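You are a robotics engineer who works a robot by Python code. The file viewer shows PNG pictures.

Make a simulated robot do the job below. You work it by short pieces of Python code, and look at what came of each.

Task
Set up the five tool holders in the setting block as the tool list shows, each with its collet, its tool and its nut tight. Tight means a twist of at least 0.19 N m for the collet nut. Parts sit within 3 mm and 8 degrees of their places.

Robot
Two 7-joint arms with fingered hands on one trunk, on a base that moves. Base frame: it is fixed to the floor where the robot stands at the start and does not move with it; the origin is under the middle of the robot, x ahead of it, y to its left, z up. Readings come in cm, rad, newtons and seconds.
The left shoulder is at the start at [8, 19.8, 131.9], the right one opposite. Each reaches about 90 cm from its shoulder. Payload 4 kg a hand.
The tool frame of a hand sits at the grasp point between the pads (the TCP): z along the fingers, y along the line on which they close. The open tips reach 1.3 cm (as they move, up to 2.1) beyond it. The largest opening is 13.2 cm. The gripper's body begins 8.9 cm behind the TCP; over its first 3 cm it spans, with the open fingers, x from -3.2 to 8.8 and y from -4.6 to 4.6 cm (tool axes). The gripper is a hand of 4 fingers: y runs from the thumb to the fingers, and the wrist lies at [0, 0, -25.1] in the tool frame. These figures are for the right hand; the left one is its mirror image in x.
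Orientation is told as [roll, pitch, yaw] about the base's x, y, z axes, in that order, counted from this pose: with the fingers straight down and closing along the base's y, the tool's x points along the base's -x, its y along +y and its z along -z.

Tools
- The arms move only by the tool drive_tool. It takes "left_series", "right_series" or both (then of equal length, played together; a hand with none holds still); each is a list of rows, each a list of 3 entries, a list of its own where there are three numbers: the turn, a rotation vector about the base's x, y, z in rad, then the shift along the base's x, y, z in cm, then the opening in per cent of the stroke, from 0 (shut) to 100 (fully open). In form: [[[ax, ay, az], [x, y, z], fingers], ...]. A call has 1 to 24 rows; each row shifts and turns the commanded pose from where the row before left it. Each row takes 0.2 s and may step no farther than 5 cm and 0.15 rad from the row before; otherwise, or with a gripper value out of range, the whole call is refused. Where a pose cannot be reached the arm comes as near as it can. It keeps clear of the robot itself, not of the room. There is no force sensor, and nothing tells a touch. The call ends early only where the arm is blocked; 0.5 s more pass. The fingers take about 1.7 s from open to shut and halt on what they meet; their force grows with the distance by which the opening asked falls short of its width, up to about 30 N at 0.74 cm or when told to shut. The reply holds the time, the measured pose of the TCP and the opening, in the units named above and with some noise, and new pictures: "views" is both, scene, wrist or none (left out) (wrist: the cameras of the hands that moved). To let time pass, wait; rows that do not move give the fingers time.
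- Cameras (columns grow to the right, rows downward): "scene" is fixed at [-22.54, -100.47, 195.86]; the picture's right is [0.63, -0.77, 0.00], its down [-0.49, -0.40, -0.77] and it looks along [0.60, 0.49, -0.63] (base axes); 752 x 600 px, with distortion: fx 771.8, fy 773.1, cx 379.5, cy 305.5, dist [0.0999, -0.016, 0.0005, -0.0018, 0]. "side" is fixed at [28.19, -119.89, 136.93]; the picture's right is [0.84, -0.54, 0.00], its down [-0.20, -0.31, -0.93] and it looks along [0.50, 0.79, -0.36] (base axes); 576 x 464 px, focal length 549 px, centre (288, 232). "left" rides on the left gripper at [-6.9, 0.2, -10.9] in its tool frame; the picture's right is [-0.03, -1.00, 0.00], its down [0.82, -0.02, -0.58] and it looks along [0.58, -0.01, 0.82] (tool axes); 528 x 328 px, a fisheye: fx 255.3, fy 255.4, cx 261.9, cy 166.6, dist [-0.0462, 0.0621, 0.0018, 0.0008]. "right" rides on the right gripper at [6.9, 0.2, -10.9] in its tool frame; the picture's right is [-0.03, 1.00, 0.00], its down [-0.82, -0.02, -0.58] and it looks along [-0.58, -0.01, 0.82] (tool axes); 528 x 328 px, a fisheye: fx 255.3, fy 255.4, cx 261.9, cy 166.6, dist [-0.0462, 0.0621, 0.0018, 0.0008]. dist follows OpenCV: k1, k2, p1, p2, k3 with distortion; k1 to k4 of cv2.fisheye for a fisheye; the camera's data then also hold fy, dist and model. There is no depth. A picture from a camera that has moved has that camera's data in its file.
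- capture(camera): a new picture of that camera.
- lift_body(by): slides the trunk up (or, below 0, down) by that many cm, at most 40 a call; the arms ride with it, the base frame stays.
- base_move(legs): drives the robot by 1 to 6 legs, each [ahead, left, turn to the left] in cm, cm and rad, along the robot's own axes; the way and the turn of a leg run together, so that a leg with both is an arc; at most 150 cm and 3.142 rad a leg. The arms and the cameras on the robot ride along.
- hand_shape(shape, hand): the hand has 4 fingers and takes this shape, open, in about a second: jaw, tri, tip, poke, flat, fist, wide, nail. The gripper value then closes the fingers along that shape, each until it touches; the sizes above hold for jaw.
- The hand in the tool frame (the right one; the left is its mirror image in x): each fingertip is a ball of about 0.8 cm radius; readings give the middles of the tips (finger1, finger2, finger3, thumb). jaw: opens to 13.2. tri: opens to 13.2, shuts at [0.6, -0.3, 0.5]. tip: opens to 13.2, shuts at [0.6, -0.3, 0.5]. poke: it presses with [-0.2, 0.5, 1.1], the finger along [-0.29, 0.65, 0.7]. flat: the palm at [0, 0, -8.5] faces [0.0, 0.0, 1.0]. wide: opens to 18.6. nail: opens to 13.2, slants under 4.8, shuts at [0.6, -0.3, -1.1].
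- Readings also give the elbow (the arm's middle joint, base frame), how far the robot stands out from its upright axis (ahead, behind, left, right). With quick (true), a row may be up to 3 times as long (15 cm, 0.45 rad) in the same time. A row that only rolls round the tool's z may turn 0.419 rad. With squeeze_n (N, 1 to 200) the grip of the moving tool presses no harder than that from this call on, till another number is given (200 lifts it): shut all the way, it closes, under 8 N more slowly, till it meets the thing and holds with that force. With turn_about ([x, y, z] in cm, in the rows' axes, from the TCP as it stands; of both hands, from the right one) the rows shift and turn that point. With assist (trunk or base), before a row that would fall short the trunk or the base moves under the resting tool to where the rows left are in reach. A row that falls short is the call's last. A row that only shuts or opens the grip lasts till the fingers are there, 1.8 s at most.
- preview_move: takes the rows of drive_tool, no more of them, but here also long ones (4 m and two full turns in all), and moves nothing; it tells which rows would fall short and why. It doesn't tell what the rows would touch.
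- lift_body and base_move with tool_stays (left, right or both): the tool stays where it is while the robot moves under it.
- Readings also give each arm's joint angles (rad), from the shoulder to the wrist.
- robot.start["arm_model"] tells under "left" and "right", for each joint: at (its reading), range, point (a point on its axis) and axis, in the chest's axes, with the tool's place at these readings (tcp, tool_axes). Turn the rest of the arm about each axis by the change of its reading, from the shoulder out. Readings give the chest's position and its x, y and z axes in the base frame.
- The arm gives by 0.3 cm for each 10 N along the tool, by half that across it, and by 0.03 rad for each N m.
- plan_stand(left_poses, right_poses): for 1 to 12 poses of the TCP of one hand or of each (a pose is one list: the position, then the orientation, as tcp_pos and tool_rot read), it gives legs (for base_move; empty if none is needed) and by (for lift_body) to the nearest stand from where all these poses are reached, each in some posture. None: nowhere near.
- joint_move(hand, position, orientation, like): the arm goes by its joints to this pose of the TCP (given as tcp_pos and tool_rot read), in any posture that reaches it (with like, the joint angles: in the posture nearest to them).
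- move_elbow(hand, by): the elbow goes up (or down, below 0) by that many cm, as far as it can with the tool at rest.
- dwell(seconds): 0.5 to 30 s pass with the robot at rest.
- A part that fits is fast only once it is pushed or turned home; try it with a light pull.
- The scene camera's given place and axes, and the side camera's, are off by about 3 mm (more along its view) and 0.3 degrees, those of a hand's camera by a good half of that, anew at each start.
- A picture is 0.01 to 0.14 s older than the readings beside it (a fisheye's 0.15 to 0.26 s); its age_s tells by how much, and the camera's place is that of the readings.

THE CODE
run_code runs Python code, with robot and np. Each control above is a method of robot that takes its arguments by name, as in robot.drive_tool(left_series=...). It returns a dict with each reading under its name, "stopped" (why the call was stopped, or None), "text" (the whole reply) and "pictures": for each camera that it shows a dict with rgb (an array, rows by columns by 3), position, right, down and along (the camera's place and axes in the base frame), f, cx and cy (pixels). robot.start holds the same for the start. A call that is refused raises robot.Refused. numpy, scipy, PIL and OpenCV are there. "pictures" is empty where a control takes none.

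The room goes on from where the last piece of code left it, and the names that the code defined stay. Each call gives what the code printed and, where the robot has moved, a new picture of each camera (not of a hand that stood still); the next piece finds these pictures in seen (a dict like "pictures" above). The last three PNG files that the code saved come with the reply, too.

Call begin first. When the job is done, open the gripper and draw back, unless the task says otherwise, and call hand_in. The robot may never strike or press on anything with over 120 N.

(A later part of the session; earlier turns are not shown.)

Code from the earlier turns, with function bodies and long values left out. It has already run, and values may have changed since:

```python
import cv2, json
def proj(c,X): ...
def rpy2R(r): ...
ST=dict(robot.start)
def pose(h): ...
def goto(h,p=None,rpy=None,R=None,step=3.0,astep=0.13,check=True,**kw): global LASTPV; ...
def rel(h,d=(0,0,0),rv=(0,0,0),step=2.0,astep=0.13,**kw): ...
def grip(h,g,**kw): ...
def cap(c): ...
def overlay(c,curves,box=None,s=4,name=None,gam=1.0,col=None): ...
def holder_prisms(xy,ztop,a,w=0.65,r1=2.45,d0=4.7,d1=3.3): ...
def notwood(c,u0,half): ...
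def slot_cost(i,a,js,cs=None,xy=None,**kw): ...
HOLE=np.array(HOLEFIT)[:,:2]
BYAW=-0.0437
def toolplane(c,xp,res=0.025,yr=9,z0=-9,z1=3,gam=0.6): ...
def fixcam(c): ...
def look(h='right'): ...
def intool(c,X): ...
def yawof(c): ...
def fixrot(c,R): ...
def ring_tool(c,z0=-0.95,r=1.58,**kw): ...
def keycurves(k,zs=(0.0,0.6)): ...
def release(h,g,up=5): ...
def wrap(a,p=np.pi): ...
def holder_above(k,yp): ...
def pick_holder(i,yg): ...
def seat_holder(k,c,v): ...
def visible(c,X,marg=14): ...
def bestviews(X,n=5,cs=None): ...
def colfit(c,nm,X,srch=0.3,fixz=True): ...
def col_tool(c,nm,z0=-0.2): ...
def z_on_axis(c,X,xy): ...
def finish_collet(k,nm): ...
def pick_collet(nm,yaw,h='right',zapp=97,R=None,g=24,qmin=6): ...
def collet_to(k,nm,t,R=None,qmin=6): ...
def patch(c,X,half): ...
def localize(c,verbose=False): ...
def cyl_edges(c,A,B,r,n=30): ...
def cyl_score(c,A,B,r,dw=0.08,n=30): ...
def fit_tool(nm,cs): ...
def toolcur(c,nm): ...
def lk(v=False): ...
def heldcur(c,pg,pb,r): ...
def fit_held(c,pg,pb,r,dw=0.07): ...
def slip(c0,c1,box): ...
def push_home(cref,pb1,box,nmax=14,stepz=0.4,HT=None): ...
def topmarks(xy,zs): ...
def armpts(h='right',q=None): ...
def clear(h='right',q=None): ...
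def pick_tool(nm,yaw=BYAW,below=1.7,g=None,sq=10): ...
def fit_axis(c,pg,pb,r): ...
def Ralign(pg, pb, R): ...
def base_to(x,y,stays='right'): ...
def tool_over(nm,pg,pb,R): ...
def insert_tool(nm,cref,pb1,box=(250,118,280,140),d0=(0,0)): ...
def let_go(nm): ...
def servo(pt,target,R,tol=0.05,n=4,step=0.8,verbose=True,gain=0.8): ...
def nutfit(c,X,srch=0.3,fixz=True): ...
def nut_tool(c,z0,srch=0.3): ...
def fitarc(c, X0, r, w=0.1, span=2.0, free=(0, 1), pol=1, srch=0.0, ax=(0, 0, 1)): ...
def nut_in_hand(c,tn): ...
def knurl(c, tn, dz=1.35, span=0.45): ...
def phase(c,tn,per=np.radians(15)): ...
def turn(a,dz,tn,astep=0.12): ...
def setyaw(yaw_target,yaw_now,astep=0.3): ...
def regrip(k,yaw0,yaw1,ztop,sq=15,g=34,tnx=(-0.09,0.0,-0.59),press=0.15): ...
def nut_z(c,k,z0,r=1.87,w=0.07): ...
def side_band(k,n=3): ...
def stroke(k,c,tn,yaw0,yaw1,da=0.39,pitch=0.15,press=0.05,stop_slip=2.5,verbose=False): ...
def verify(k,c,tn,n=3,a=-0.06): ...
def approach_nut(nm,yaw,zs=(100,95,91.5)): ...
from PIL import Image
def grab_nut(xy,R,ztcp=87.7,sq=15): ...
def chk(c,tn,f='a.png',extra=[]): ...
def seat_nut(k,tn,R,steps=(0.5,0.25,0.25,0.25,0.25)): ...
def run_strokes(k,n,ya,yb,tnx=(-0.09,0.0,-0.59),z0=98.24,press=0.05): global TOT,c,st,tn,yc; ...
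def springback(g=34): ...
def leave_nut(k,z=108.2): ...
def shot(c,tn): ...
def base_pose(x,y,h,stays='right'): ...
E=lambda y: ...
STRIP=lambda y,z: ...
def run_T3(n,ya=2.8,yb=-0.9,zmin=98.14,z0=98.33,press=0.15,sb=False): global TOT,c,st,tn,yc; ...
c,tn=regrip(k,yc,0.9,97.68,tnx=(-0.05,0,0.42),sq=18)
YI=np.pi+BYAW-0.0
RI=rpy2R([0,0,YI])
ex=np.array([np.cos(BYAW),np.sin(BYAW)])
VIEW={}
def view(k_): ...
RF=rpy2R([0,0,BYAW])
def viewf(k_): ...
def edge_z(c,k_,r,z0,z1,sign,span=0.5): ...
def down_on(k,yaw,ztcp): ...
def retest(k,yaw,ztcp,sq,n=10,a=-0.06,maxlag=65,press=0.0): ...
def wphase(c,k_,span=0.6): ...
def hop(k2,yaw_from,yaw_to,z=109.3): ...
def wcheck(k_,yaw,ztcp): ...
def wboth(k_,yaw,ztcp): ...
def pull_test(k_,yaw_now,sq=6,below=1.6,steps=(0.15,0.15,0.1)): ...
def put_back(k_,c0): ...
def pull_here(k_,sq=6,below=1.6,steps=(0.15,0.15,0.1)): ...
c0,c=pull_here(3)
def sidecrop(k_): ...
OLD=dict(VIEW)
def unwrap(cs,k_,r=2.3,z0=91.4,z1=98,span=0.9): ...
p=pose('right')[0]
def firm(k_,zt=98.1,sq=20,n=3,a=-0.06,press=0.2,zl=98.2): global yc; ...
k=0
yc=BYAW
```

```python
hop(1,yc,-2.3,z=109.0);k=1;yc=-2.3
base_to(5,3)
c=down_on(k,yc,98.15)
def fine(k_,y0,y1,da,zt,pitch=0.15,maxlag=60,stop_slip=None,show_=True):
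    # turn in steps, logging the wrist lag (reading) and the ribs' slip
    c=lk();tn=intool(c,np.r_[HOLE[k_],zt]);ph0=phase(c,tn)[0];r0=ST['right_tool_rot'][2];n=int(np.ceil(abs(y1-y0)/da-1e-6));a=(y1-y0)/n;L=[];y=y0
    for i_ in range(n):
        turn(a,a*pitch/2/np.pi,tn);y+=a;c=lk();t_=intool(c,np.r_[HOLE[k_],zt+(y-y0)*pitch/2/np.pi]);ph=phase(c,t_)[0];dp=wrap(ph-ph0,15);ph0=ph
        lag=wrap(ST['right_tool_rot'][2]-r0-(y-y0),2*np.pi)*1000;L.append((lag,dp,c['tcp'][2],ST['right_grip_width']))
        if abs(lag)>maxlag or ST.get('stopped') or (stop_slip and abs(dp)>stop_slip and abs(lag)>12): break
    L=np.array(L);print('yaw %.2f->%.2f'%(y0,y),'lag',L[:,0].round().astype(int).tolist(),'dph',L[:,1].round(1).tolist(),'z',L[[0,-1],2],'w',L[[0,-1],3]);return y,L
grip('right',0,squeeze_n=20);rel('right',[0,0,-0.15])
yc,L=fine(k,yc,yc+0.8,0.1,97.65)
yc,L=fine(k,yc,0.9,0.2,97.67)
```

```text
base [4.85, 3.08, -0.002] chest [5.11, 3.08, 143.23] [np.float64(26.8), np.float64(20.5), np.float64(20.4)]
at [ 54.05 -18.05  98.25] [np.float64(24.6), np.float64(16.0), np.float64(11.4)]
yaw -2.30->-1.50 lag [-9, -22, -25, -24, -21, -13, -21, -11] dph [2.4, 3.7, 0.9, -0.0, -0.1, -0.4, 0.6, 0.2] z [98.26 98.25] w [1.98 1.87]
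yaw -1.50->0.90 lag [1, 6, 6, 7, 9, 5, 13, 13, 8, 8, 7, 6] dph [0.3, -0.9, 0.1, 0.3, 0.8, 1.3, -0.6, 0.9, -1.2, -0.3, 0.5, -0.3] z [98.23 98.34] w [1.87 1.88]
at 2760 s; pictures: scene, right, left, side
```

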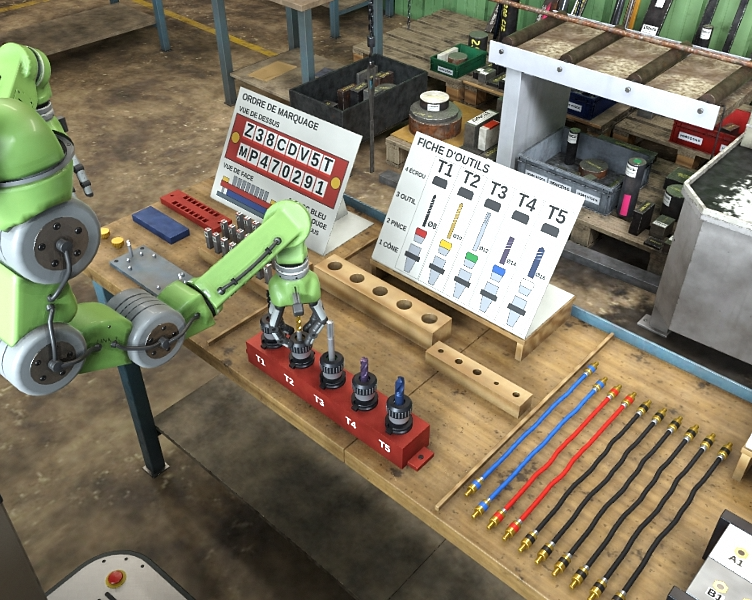

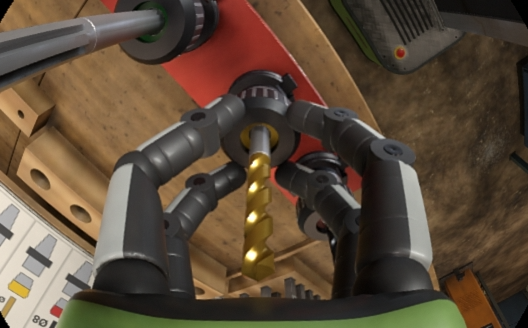

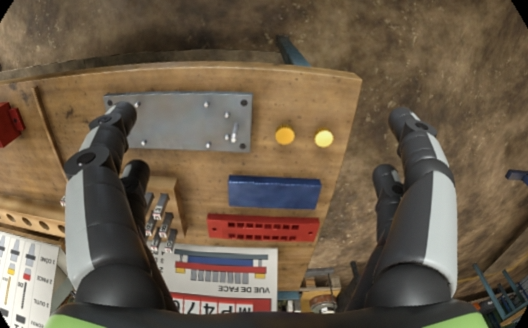

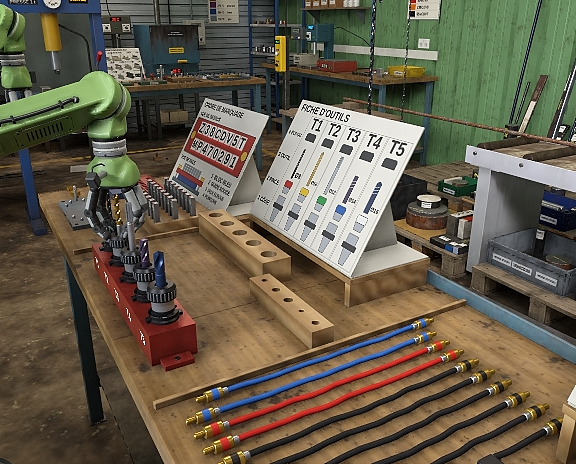

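```python
BACK=np.radians(176)
def unscrew(k_,n,ya=-2.3,yb=0.9,zmin=97.65,z0=97.63):
    global BACK,yc,c,tn
    for i in range(n):
        zt=min(98.35,z0+0.15*BACK/2/np.pi);ztcp=max(zmin,zt-0.6)
        c,tn=regrip(k_,yc,ya,zt,tnx=(-0.05,0,ztcp-zt))
        yc,L=fine(k_,ya,yb,0.41,zt);BACK+=yc-ya-np.radians(L[:,1].sum());c=lk()
        print('backed %.0f'%np.degrees(BACK),'nutz %.2f'%nut_z(c,k_,zt+0.07)[0])
rel('right',[0,0,0.15])
unscrew(k,6)
```

```text
regrip [ 54.04 -18.06  97.64] 2.84 [[1.76, 2.19, 0.47], [-1.83, 2.06, 0.45], [-1.81, -1.94, 0.44], [1.97, -2.08, 0.5]] q7 2.773 [np.float64(23.9), np.float64(15.2), np.float64(10.5)] [24.33, -17.06, 113.9]
yaw -2.30->0.90 lag [2, -1, 5, 3, 4, 0, 1, 3] dph [-0.0, 1.6, 0.1, 1.5, 0.8, 0.0, -0.5, 0.2] z [97.63 97.93] w [2.73 2.63]
backed 356 nutz 98.01
regrip [ 54.03 -18.11  97.65] 2.76 [[1.8, 2.15, 0.5], [-1.77, 2.01, 0.44], [-1.81, -2.04, 0.41], [1.93, -2.22, 0.44]] q7 2.716 [np.float64(23.4), np.float64(14.8), np.float64(10.3)] [24.46, -17.17, 113.38]
yaw -2.30->0.90 lag [7, 5, 5, 4, 5, 5, 7, 7] dph [0.2, 0.9, 0.4, 0.8, 0.5, 0.7, -0.7, 1.6] z [97.56 97.59] w [2.77 2.85]
backed 535 nutz 98.15
regrip [ 53.99 -18.12  97.79] 2.88 [[1.82, 2.16, 0.51], [-1.86, 2.02, 0.48], [-1.75, -2.01, 0.56], [1.93, -2.21, 0.52]] q7 2.66 [np.float64(23.1), np.float64(14.5), np.float64(10.2)] [24.72, -17.12, 113.19]
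yaw -2.30->0.90 lag [-8, -10, -4, -11, -10, -6, -10, -8] dph [-0.1, 1.6, 0.1, 1.4, 0.9, -0.7, 0.4, 0.2] z [97.65 97.65] w [2.83 2.88]
backed 714 nutz 98.06
regrip [ 54.04 -18.05  97.83] 2.78 [[1.81, 2.07, 0.55], [-1.84, 2.02, 0.5], [-1.76, -2.01, 0.49], [1.88, -2.07, 0.41]] q7 2.644 [np.float64(22.9), np.float64(14.3), np.float64(10.1)] [25.12, -16.94, 112.5]
yaw -2.30->0.90 lag [6, -2, 4, 4, 7, 3, 5, 2] dph [-0.9, 1.3, 0.5, 1.3, 0.9, 0.7, -0.3, 0.4] z [97.63 97.67] w [2.78 2.75]
backed 894 nutz 98.26
regrip [ 54.05 -18.09  97.88] 3.03 [[1.78, 2.05, 0.57], [-1.72, 1.95, 0.39], [-1.81, -2.04, 0.51], [1.83, -2.22, 0.4]] q7 2.611 [np.float64(22.9), np.float64(14.3), np.float64(10.1)] [24.69, -17.15, 112.61]
yaw -2.30->0.90 lag [-3, 2, -2, 1, -3, 0, 0, -1] dph [1.1, 1.4, 0.1, 1.2, 0.9, -0.1, 0.2, 0.7] z [97.6  97.63] w [2.96 2.92]
backed 1072 nutz 98.33
regrip [ 54.03 -18.05  98.03] 2.58 [[1.8, 2.28, 0.45], [-1.77, 2.12, 0.45], [-1.85, -2.07, 0.45], [1.88, -1.94, 0.57]] q7 2.592 [np.float64(22.7), np.float64(14.1), np.float64(10.1)] [24.61, -17.1, 112.05]
yaw -2.30->0.90 lag [0, 0, -3, 4, 1, -3, -2, 1] dph [-0.1, 1.5, 0.2, -0.2, 1.2, -0.2, 0.9, 0.3] z [97.68 97.69] w [2.57 2.55]
backed 1251 nutz 98.21
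at 2913 s; pictures: scene, right, side
```

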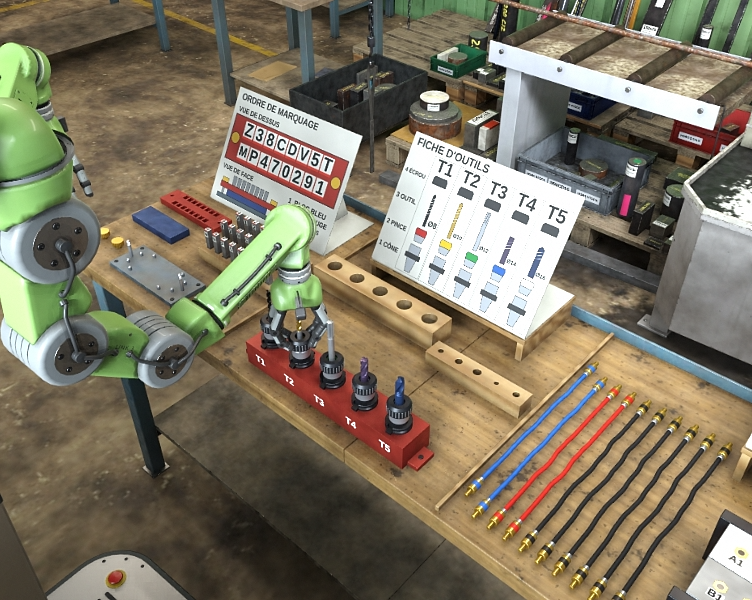

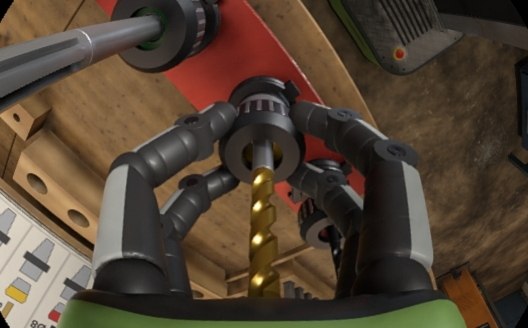

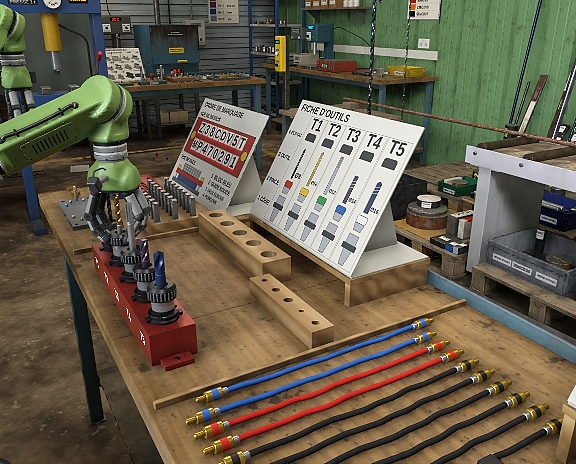

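```python
def crop2(k_):
    out=[]
    for cam,hw,hh,f in (('scene',16,22,7),):
        ss=[cap(cam) for _ in range(2)];im=np.mean([s['rgb'].astype(float) for s in ss],0);u=proj(ss[0],np.r_[HOLE[k_],94.5])
        a=im[int(u[1]-hh):int(u[1]+hh),int(u[0]-hw):int(u[0]+hw)];a=(255*(a/255)**0.7).astype(np.uint8)
        a=cv2.resize(a,None,fx=f,fy=f,interpolation=cv2.INTER_CUBIC);a[::28,:12]=(0,255,0);a[::28,-12:]=(0,255,0);out.append(a)
    return out[0]
def lift_test(k_,h=0.6):
    a=crop2(k_);z0=lk()['tcp'][2];rel('right',[0,0,h],step=0.15);b=crop2(k_);z1=lk()['tcp'][2];rel('right',[0,0,-h],step=0.15);z2=lk()['tcp'][2]
    print('backed %.0f'%np.degrees(BACK),'z %.2f rose %.2f back %.2f'%(z0,z1-z0,z2-z0));return np.vstack([a,b])
ims=[]
c,tn=regrip(k,yc,-2.3,98.17,tnx=(-0.05,0,-0.52));yc=-2.3
for i in range(3):
    y0=yc;yc,L=fine(k,yc,yc+1.06,0.36,98.2);BACK+=yc-y0;ims.append(lift_test(k))
Image.fromarray(np.hstack(ims)).save('a.png')
```

```text
regrip [ 54.05 -18.08  98.12] 2.72 [[1.83, 2.22, 0.47], [-1.8, 2.01, 0.53], [-1.79, -2.04, 0.47], [1.86, -1.97, 0.52]] q7 2.595 [np.float64(22.7), np.float64(14.1), np.float64(10.0)] [24.98, -16.94, 111.8]
yaw -2.30->-1.24 lag [-1, -3, 1] dph [-0.4, -0.3, 0.7] z [97.7  97.64] w [2.67 2.67]
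backed 1312 z 97.63 rose 0.67 back 0.09
yaw -1.24->-0.18 lag [0, -5, -3] dph [1.2, 0.5, -0.3] z [97.63 97.73] w [2.68 2.67]
backed 1373 z 97.73 rose 0.51 back 0.02
yaw -0.18->0.88 lag [2, 0, 0] dph [0.5, -0.2, 1.0] z [97.68 97.77] w [2.67 2.67]
backed 1433 z 97.77 rose 0.56 back 0.46
at 2953 s; pictures: scene, right, side, a.png
```

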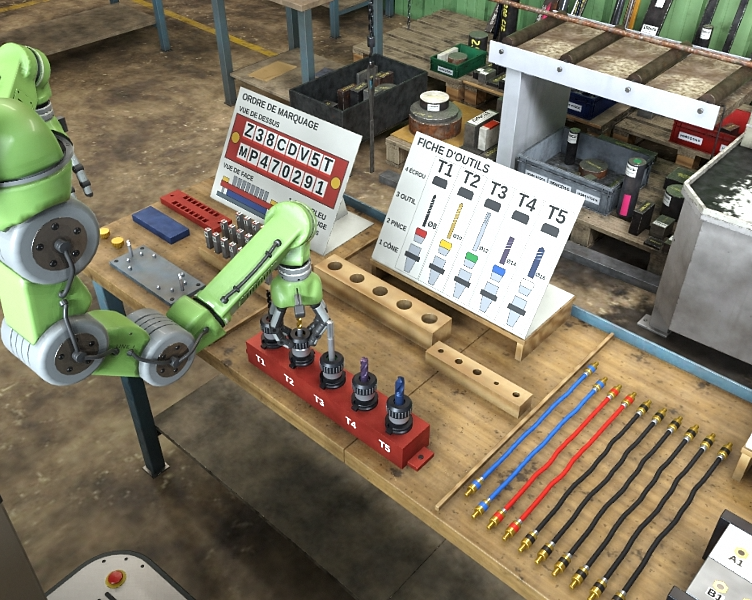

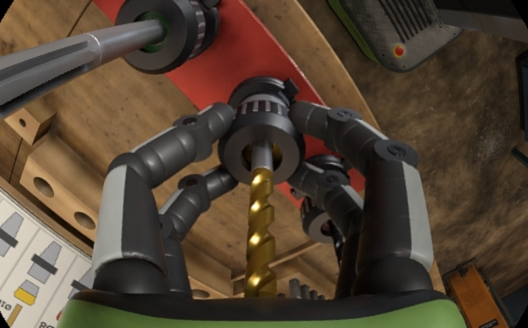

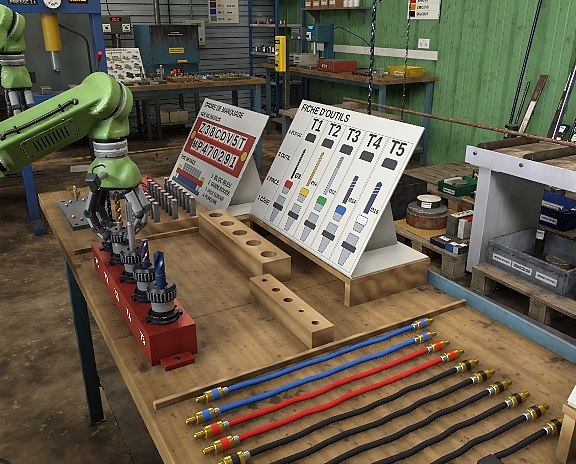

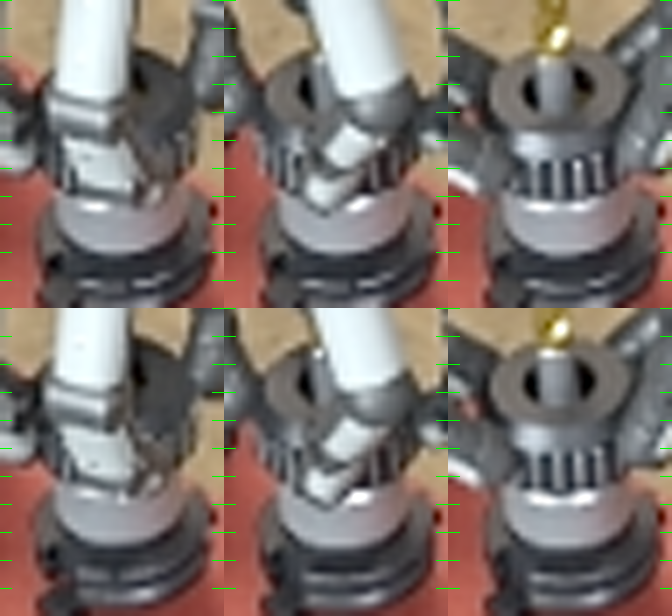

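```python
rel('right',[0,0,0.35],step=0.15);c=lk();print(c['tcp'],ST['right_grip_width'])
a=overlay(c,[],(215,55,320,150),7,gam=0.5)
ss=[cap('scene') for _ in range(4)];im=np.mean([s['rgb'].astype(float) for s in ss],0)[318:388,255:350];b=cv2.resize((255*(im/255)**0.7).astype(np.uint8),None,fx=9.5,fy=9.5,interpolation=cv2.INTER_CUBIC)
Image.fromarray(np.hstack([a,b[:a.shape[0]]])).save('a.png')
```

```text
[ 53.92 -18.05  98.25] 2.72
at 2955 s; pictures: scene, side, a.png
```

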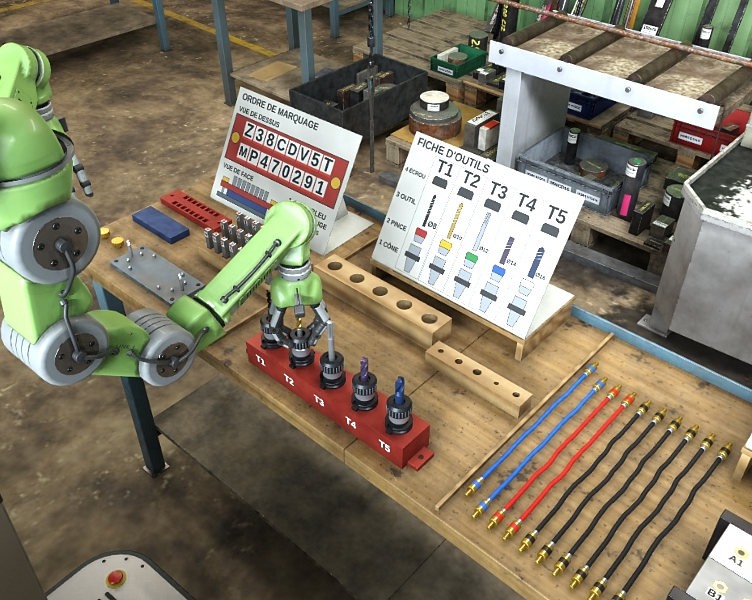

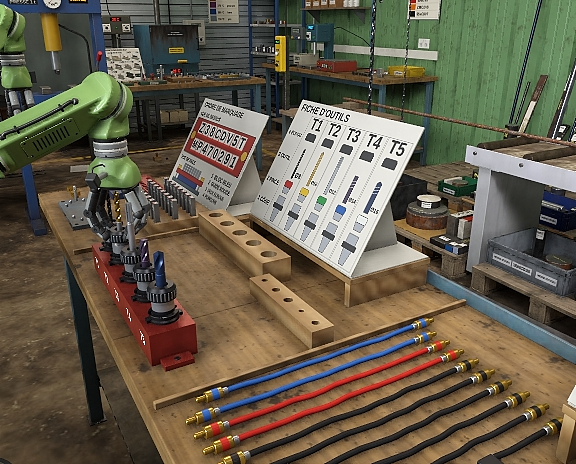

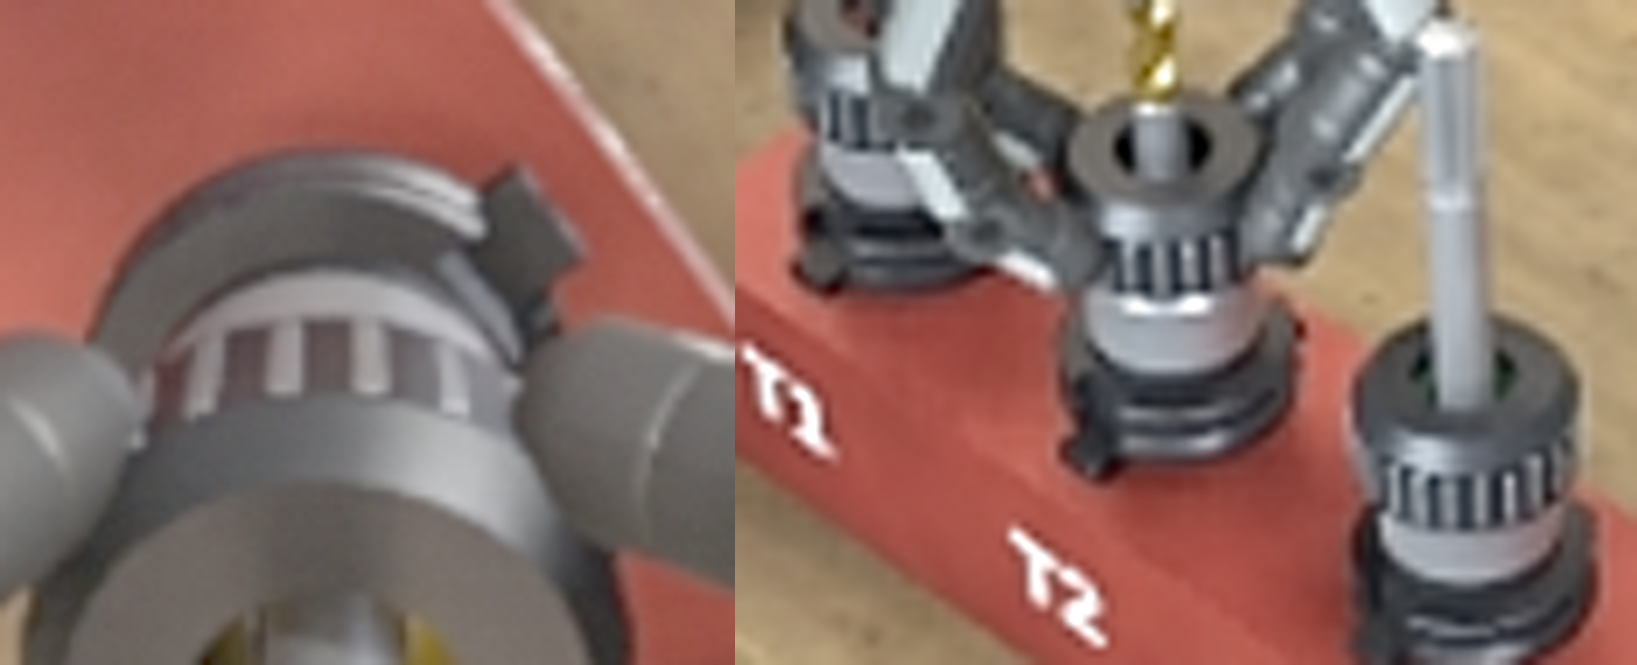

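```python
c=lk();tn=np.array([-0.0,0.03,-0.55])
rel('right',[0,0,0.25],step=0.15);c=lk();X=c['tcp']+c['Rt']@tn;print('hang',X)
rel('right',[*(HOLE[k]-X[:2]),0],rv=[0,0,-0.04]);yc-=0.04;c=lk();print(c['tcp']+c['Rt']@tn,c['tcp'])
zc=c['tcp'][2]
for s_ in (0.15,0.15,0.15,0.15,0.1):
    rel('right',[0,0,-s_],step=0.15);zc-=s_;c=lk();print('cmd %.2f'%zc,c['tcp'])
    if c['tcp'][2]-zc>0.25: break
overlay(c,[],(215,55,320,150),7,'a.png',gam=0.5)
```

```text
hang [ 53.83 -18.01  98.89]
[ 54.04 -18.07  98.85] [ 54.06 -18.09  98.3 ]
cmd 98.15 [ 54.04 -18.01  98.17]
cmd 98.00 [ 54.11 -18.03  97.96]
cmd 97.85 [ 54.09 -18.07  97.87]
cmd 97.70 [ 54.1  -18.03  97.77]
cmd 97.60 [ 54.08 -18.05  97.75]
at 2964 s; pictures: scene, right, side, a.png
```

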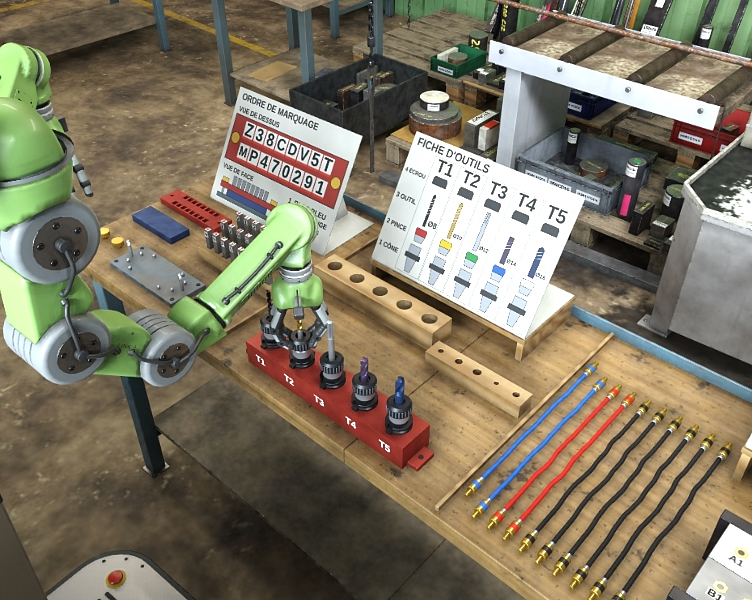

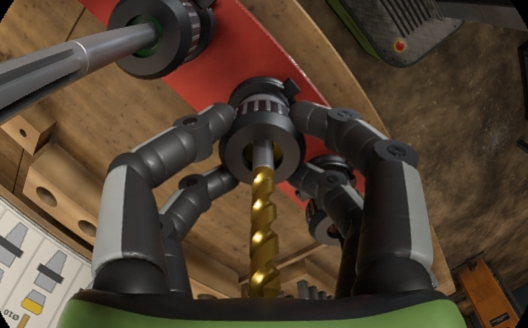

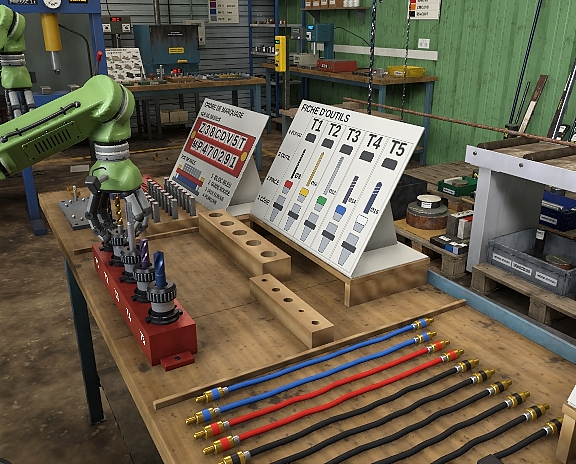

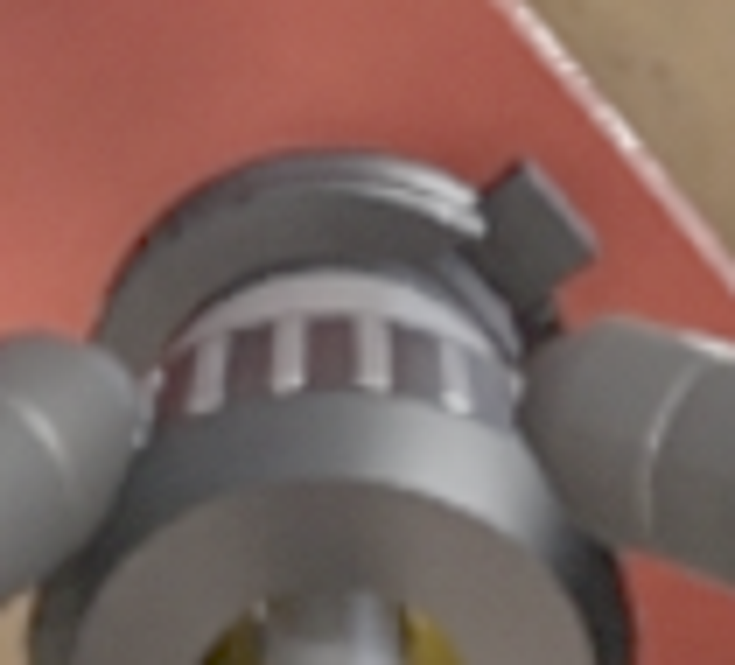

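```python
rel('right',[0,0,0.13]);ims=[]
c,tn=regrip(k,yc,-2.3,98.27,tnx=(-0.05,0,-0.6));yc=-2.3
for i in range(3):
    y0=yc;yc,L=fine(k,yc,yc+1.06,0.36,98.28);BACK+=yc-y0;ims.append(lift_test(k,0.33))
Image.fromarray(np.hstack(ims)).resize((1344,1232),Image.BICUBIC).save('a.png')
```

```text
regrip [ 54.02 -18.08  98.22] 2.77 [[1.76, 2.25, 0.53], [-1.85, 2.1, 0.5], [-1.81, -1.98, 0.53], [1.92, -1.95, 0.52]] q7 2.573 [np.float64(22.6), np.float64(14.1), np.float64(10.2)] [25.02, -17.26, 111.79]
yaw -2.30->-1.24 lag [-5, 0, -5] dph [1.0, -0.5, 0.1] z [97.68 97.64] w [2.73 2.71]
backed 1494 z 97.63 rose 0.15 back 0.01
yaw -1.24->-0.18 lag [-3, 5, 4] dph [-0.1, 0.0, 1.2] z [97.61 97.65] w [2.7  2.77]
backed 1555 z 97.64 rose 0.08 back 0.04
yaw -0.18->0.88 lag [-1, 3, -2] dph [0.4, -0.6, 0.8] z [97.63 97.74] w [2.72 2.72]
backed 1616 z 97.74 rose 0.02 back 0.00
at 3002 s; pictures: scene, side, a.png
```

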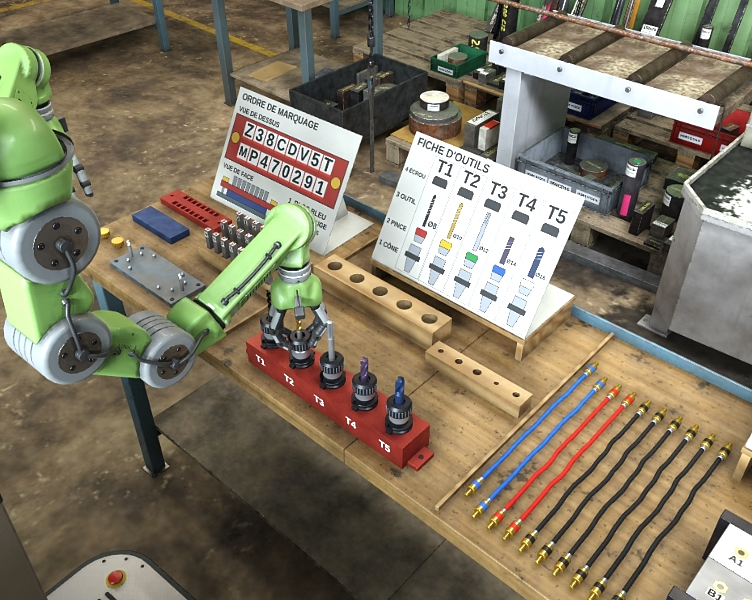

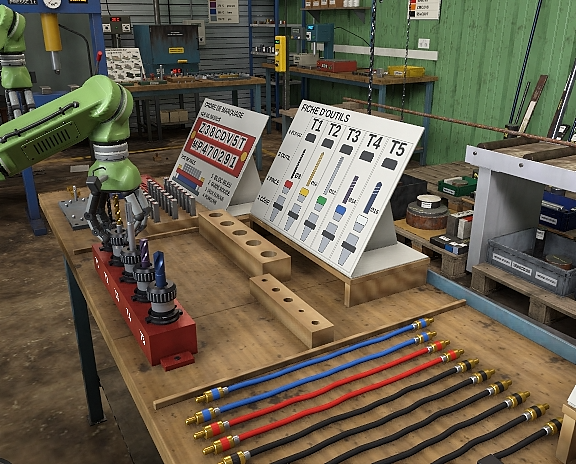

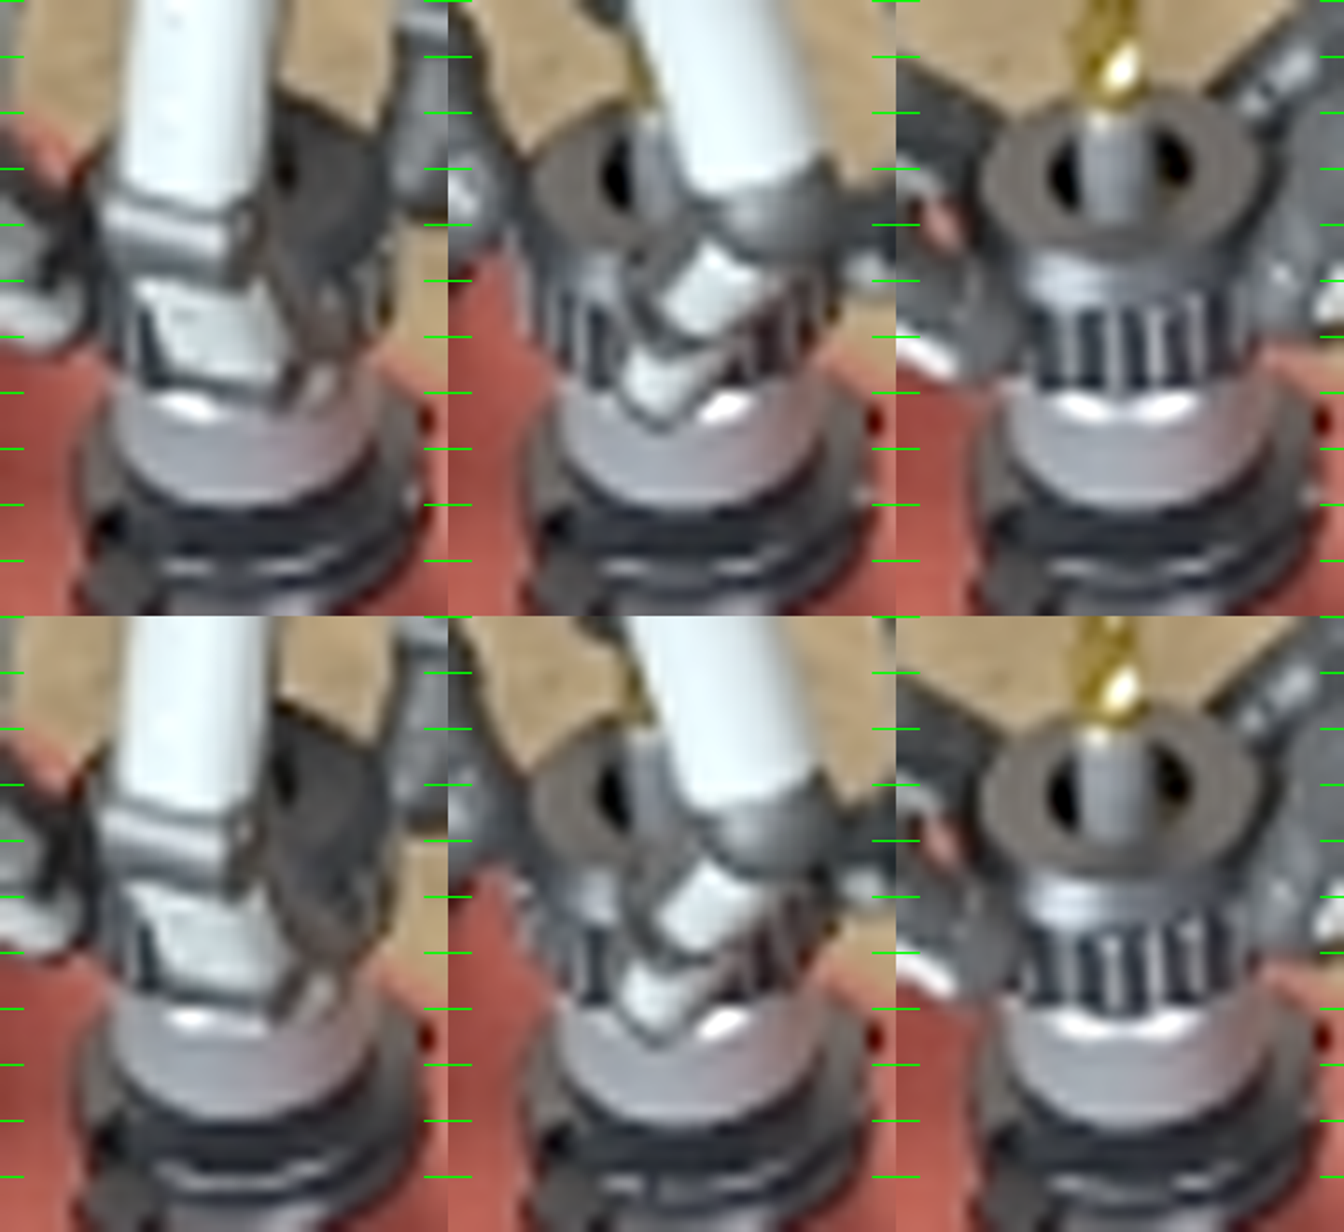

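```python
def lift_test2(k_,h=0.27):
    a=crop2(k_);z0=lk()['tcp'][2];tot=0;log=[]
    for i in range(8):
        s_=0.2 if i==0 else 0.1
        rel('right',[0,0,s_],step=0.15);tot+=s_;z1=lk()['tcp'][2];log.append(round(z1-z0,2))
        if z1-z0>h: break
    b=crop2(k_);rel('right',[0,0,-tot],step=0.15);z2=lk()['tcp'][2]
    print('backed %.0f'%np.degrees(BACK),'z %.2f cmd %.2f'%(z0,tot),log,'back %.2f'%(z2-z0));return np.vstack([a,b])
Image.fromarray(lift_test2(k)).resize((448,1232),Image.BICUBIC).save('a.png')
```

```text
backed 1616 z 97.74 cmd 0.60 [np.float64(-0.0), np.float64(-0.0), np.float64(0.07), np.float64(0.24), np.float64(0.32)] back 0.02
at 3011 s; pictures: scene, side, a.png
```

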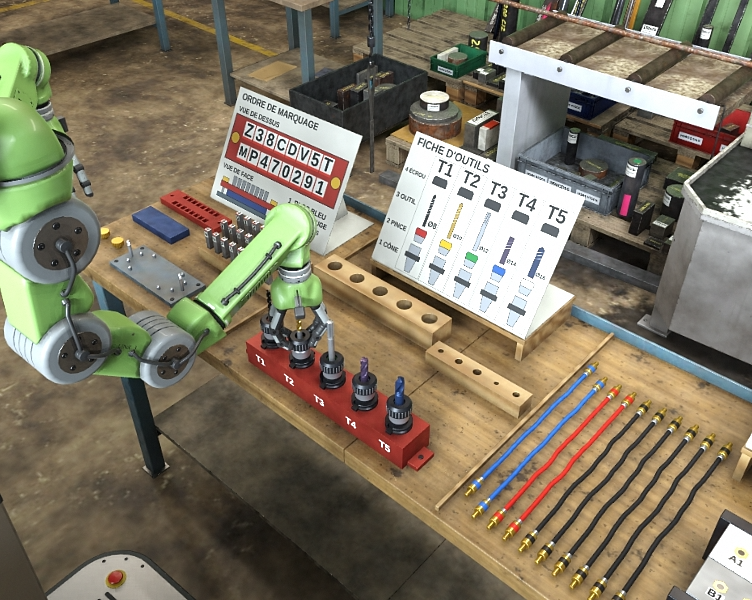

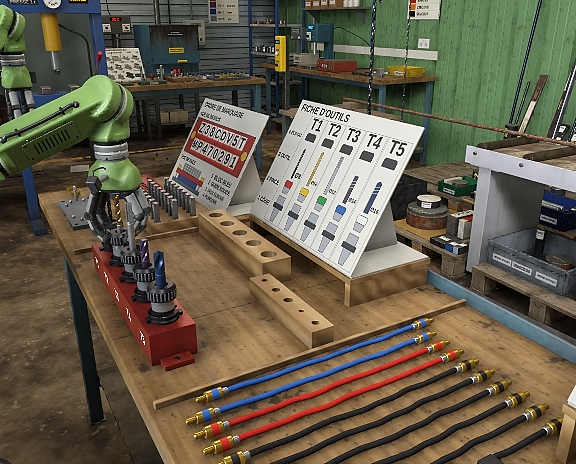

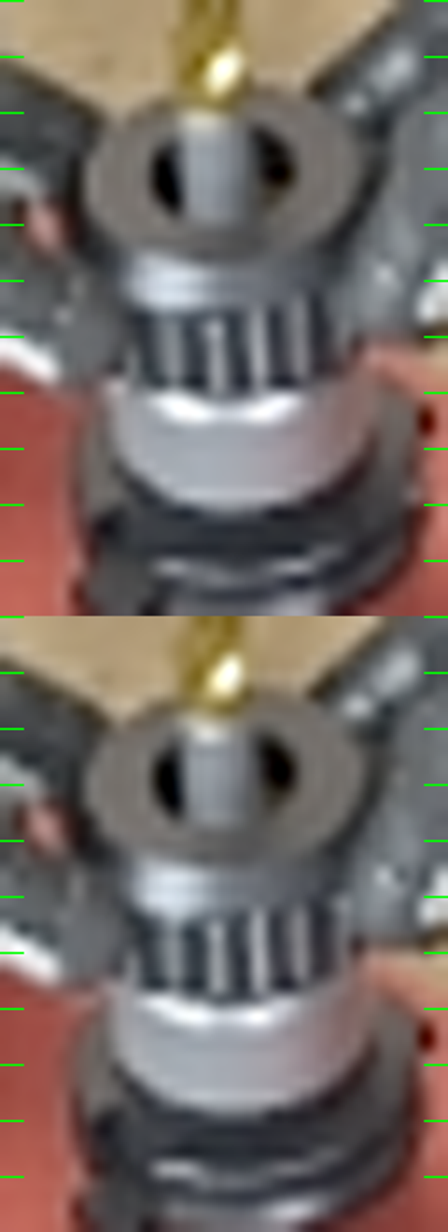

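```python
ims=[]
c,tn=regrip(k,yc,-2.3,98.35,tnx=(-0.05,0,-0.6));yc=-2.3
for i in range(2):
    y0=yc;yc,L=fine(k,yc,yc+1.6,0.4,98.35);BACK+=yc-y0;c=lk();print('nutz',nut_z(c,k,98.4));ims.append(lift_test2(k))
Image.fromarray(np.hstack(ims)).resize((896,1232),Image.BICUBIC).save('a.png')
```

```text
regrip [ 54.06 -18.05  98.26] 2.76 [[1.82, 2.12, 0.46], [-1.8, 2.12, 0.5], [-1.82, -2.09, 0.39], [1.87, -2.12, 0.44]] q7 2.56 [np.float64(22.5), np.float64(13.9), np.float64(10.1)] [25.08, -17.35, 111.68]
yaw -2.30->-0.70 lag [0, 2, 0, 2] dph [-0.1, -1.1, 0.4, 1.1] z [97.73 97.67] w [2.73 2.73]
nutz (np.float64(98.36), np.float32(1.9838794))
backed 1707 z 97.67 cmd 0.40 [np.float64(0.11), np.float64(0.25), np.float64(0.37)] back -0.00
yaw -0.70->0.90 lag [-1, 0, 1, -4] dph [1.1, 0.1, -1.2, 0.9] z [97.65 97.71] w [2.8  2.76]
nutz (np.float64(98.34), np.float32(1.6999607))
backed 1799 z 97.69 cmd 0.30 [np.float64(0.16), np.float64(0.28)] back 0.04
at 3047 s; pictures: scene, side, a.png
```

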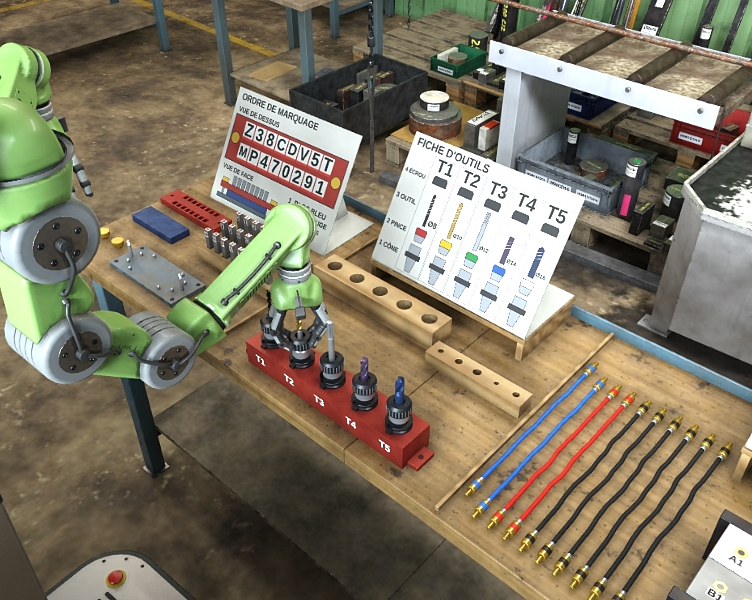

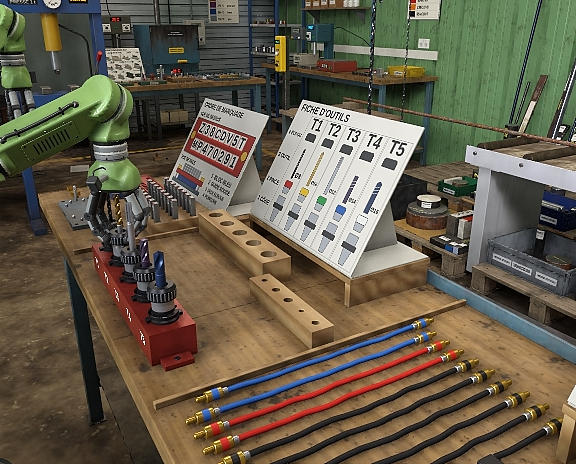

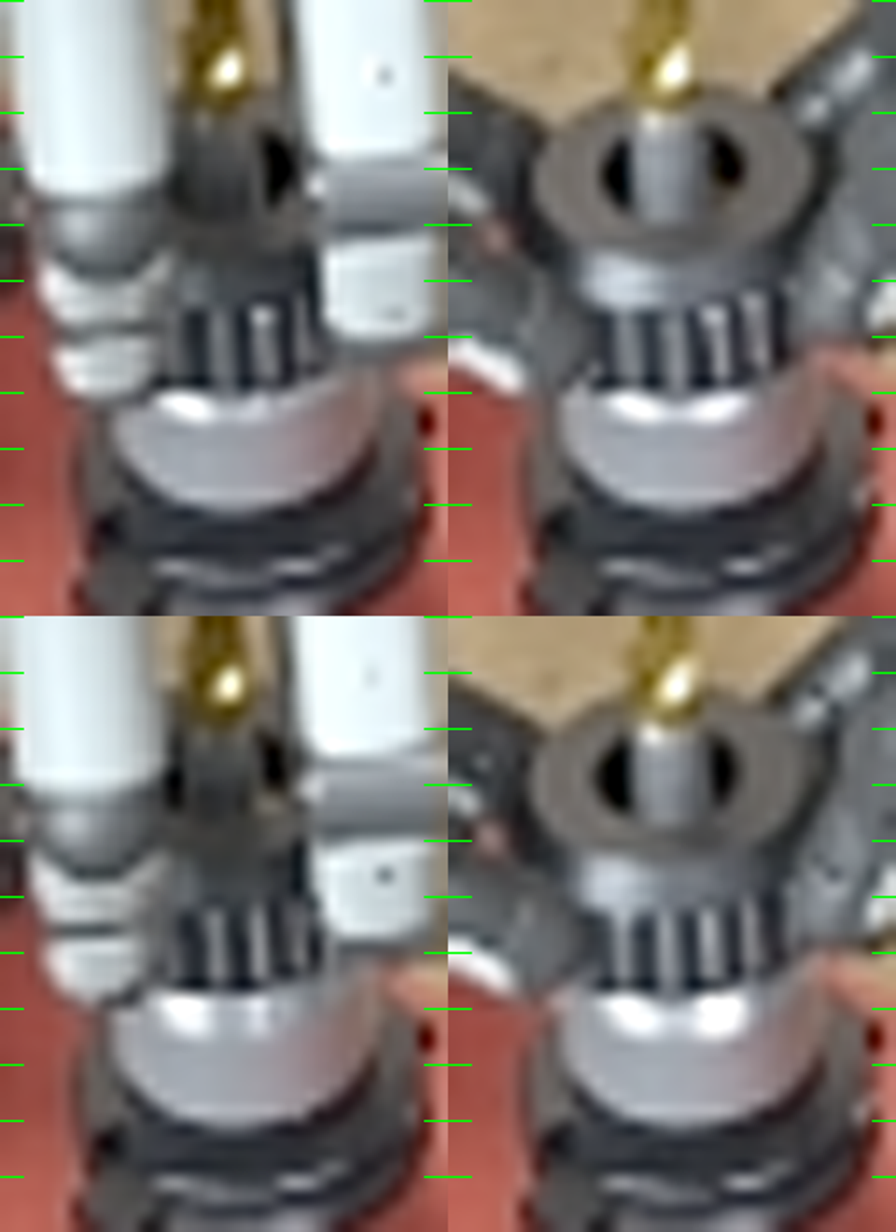

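```python
c=lk();tn=intool(c,np.r_[HOLE[k],98.33]);print(tn,ST['right_fingertips'])
R=rpy2R([0,0,0.9]);rel('right',[0,0,1.2],step=0.3)
c=servo(tn,np.r_[HOLE[k],99.5],R,step=0.5)
c=seat_nut(k,tn,R,steps=(0.5,0.3,0.25,0.2,0.15))
yc=0.9;yc,L=fine(k,yc,-2.3,0.4,98.33);TOT=3.2
```

```text
[-0.14 -0.07 -0.59] [[1.78, 2.12, 0.42], [-1.79, 2.08, 0.36], [-1.82, -2.09, 0.39], [1.77, -2.09, 0.55]]
 servo e [ 0.11  0.06 -0.03] rv [ 4.78 -5.25  1.69] n 45
 servo e [-0.    0.03 -0.04] rv [ 4.34 -5.    1.2 ] n 45
cmd 99.04 [ 54.05 -17.98  99.05] nutz 99.31 2.73 [0.52, 0.36, 0.49, 0.55] [ 5.15 -5.16  1.61]
cmd 98.74 [ 54.05 -17.99  98.7 ] nutz 98.92 2.74 [0.52, 0.36, 0.49, 0.55] [ 5.33 -5.38  1.85]
cmd 98.49 [ 54.11 -18.02  98.43] nutz 98.49 2.75 [0.52, 0.36, 0.49, 0.55] [ 5.36 -5.72  1.92]
cmd 98.29 [ 54.1  -18.04  98.26] nutz 98.32 2.75 [0.52, 0.36, 0.49, 0.55] [ 6.33 -3.87  1.16]
cmd 98.14 [ 54.1  -18.04  98.24] nutz 98.32 2.75 [0.32, 0.36, 0.49, 0.55] [ 6.57 -2.32  1.21]
yaw 0.90->-2.30 lag [5, 9, 4, 5, 6, 6, 10, 5] dph [-1.5, 2.7, -0.9, -0.7, -0.8, -0.4, -0.5, -0.0] z [97.64 97.55] w [2.74 2.74]
at 3073 s; pictures: scene, right, side, a.png
```

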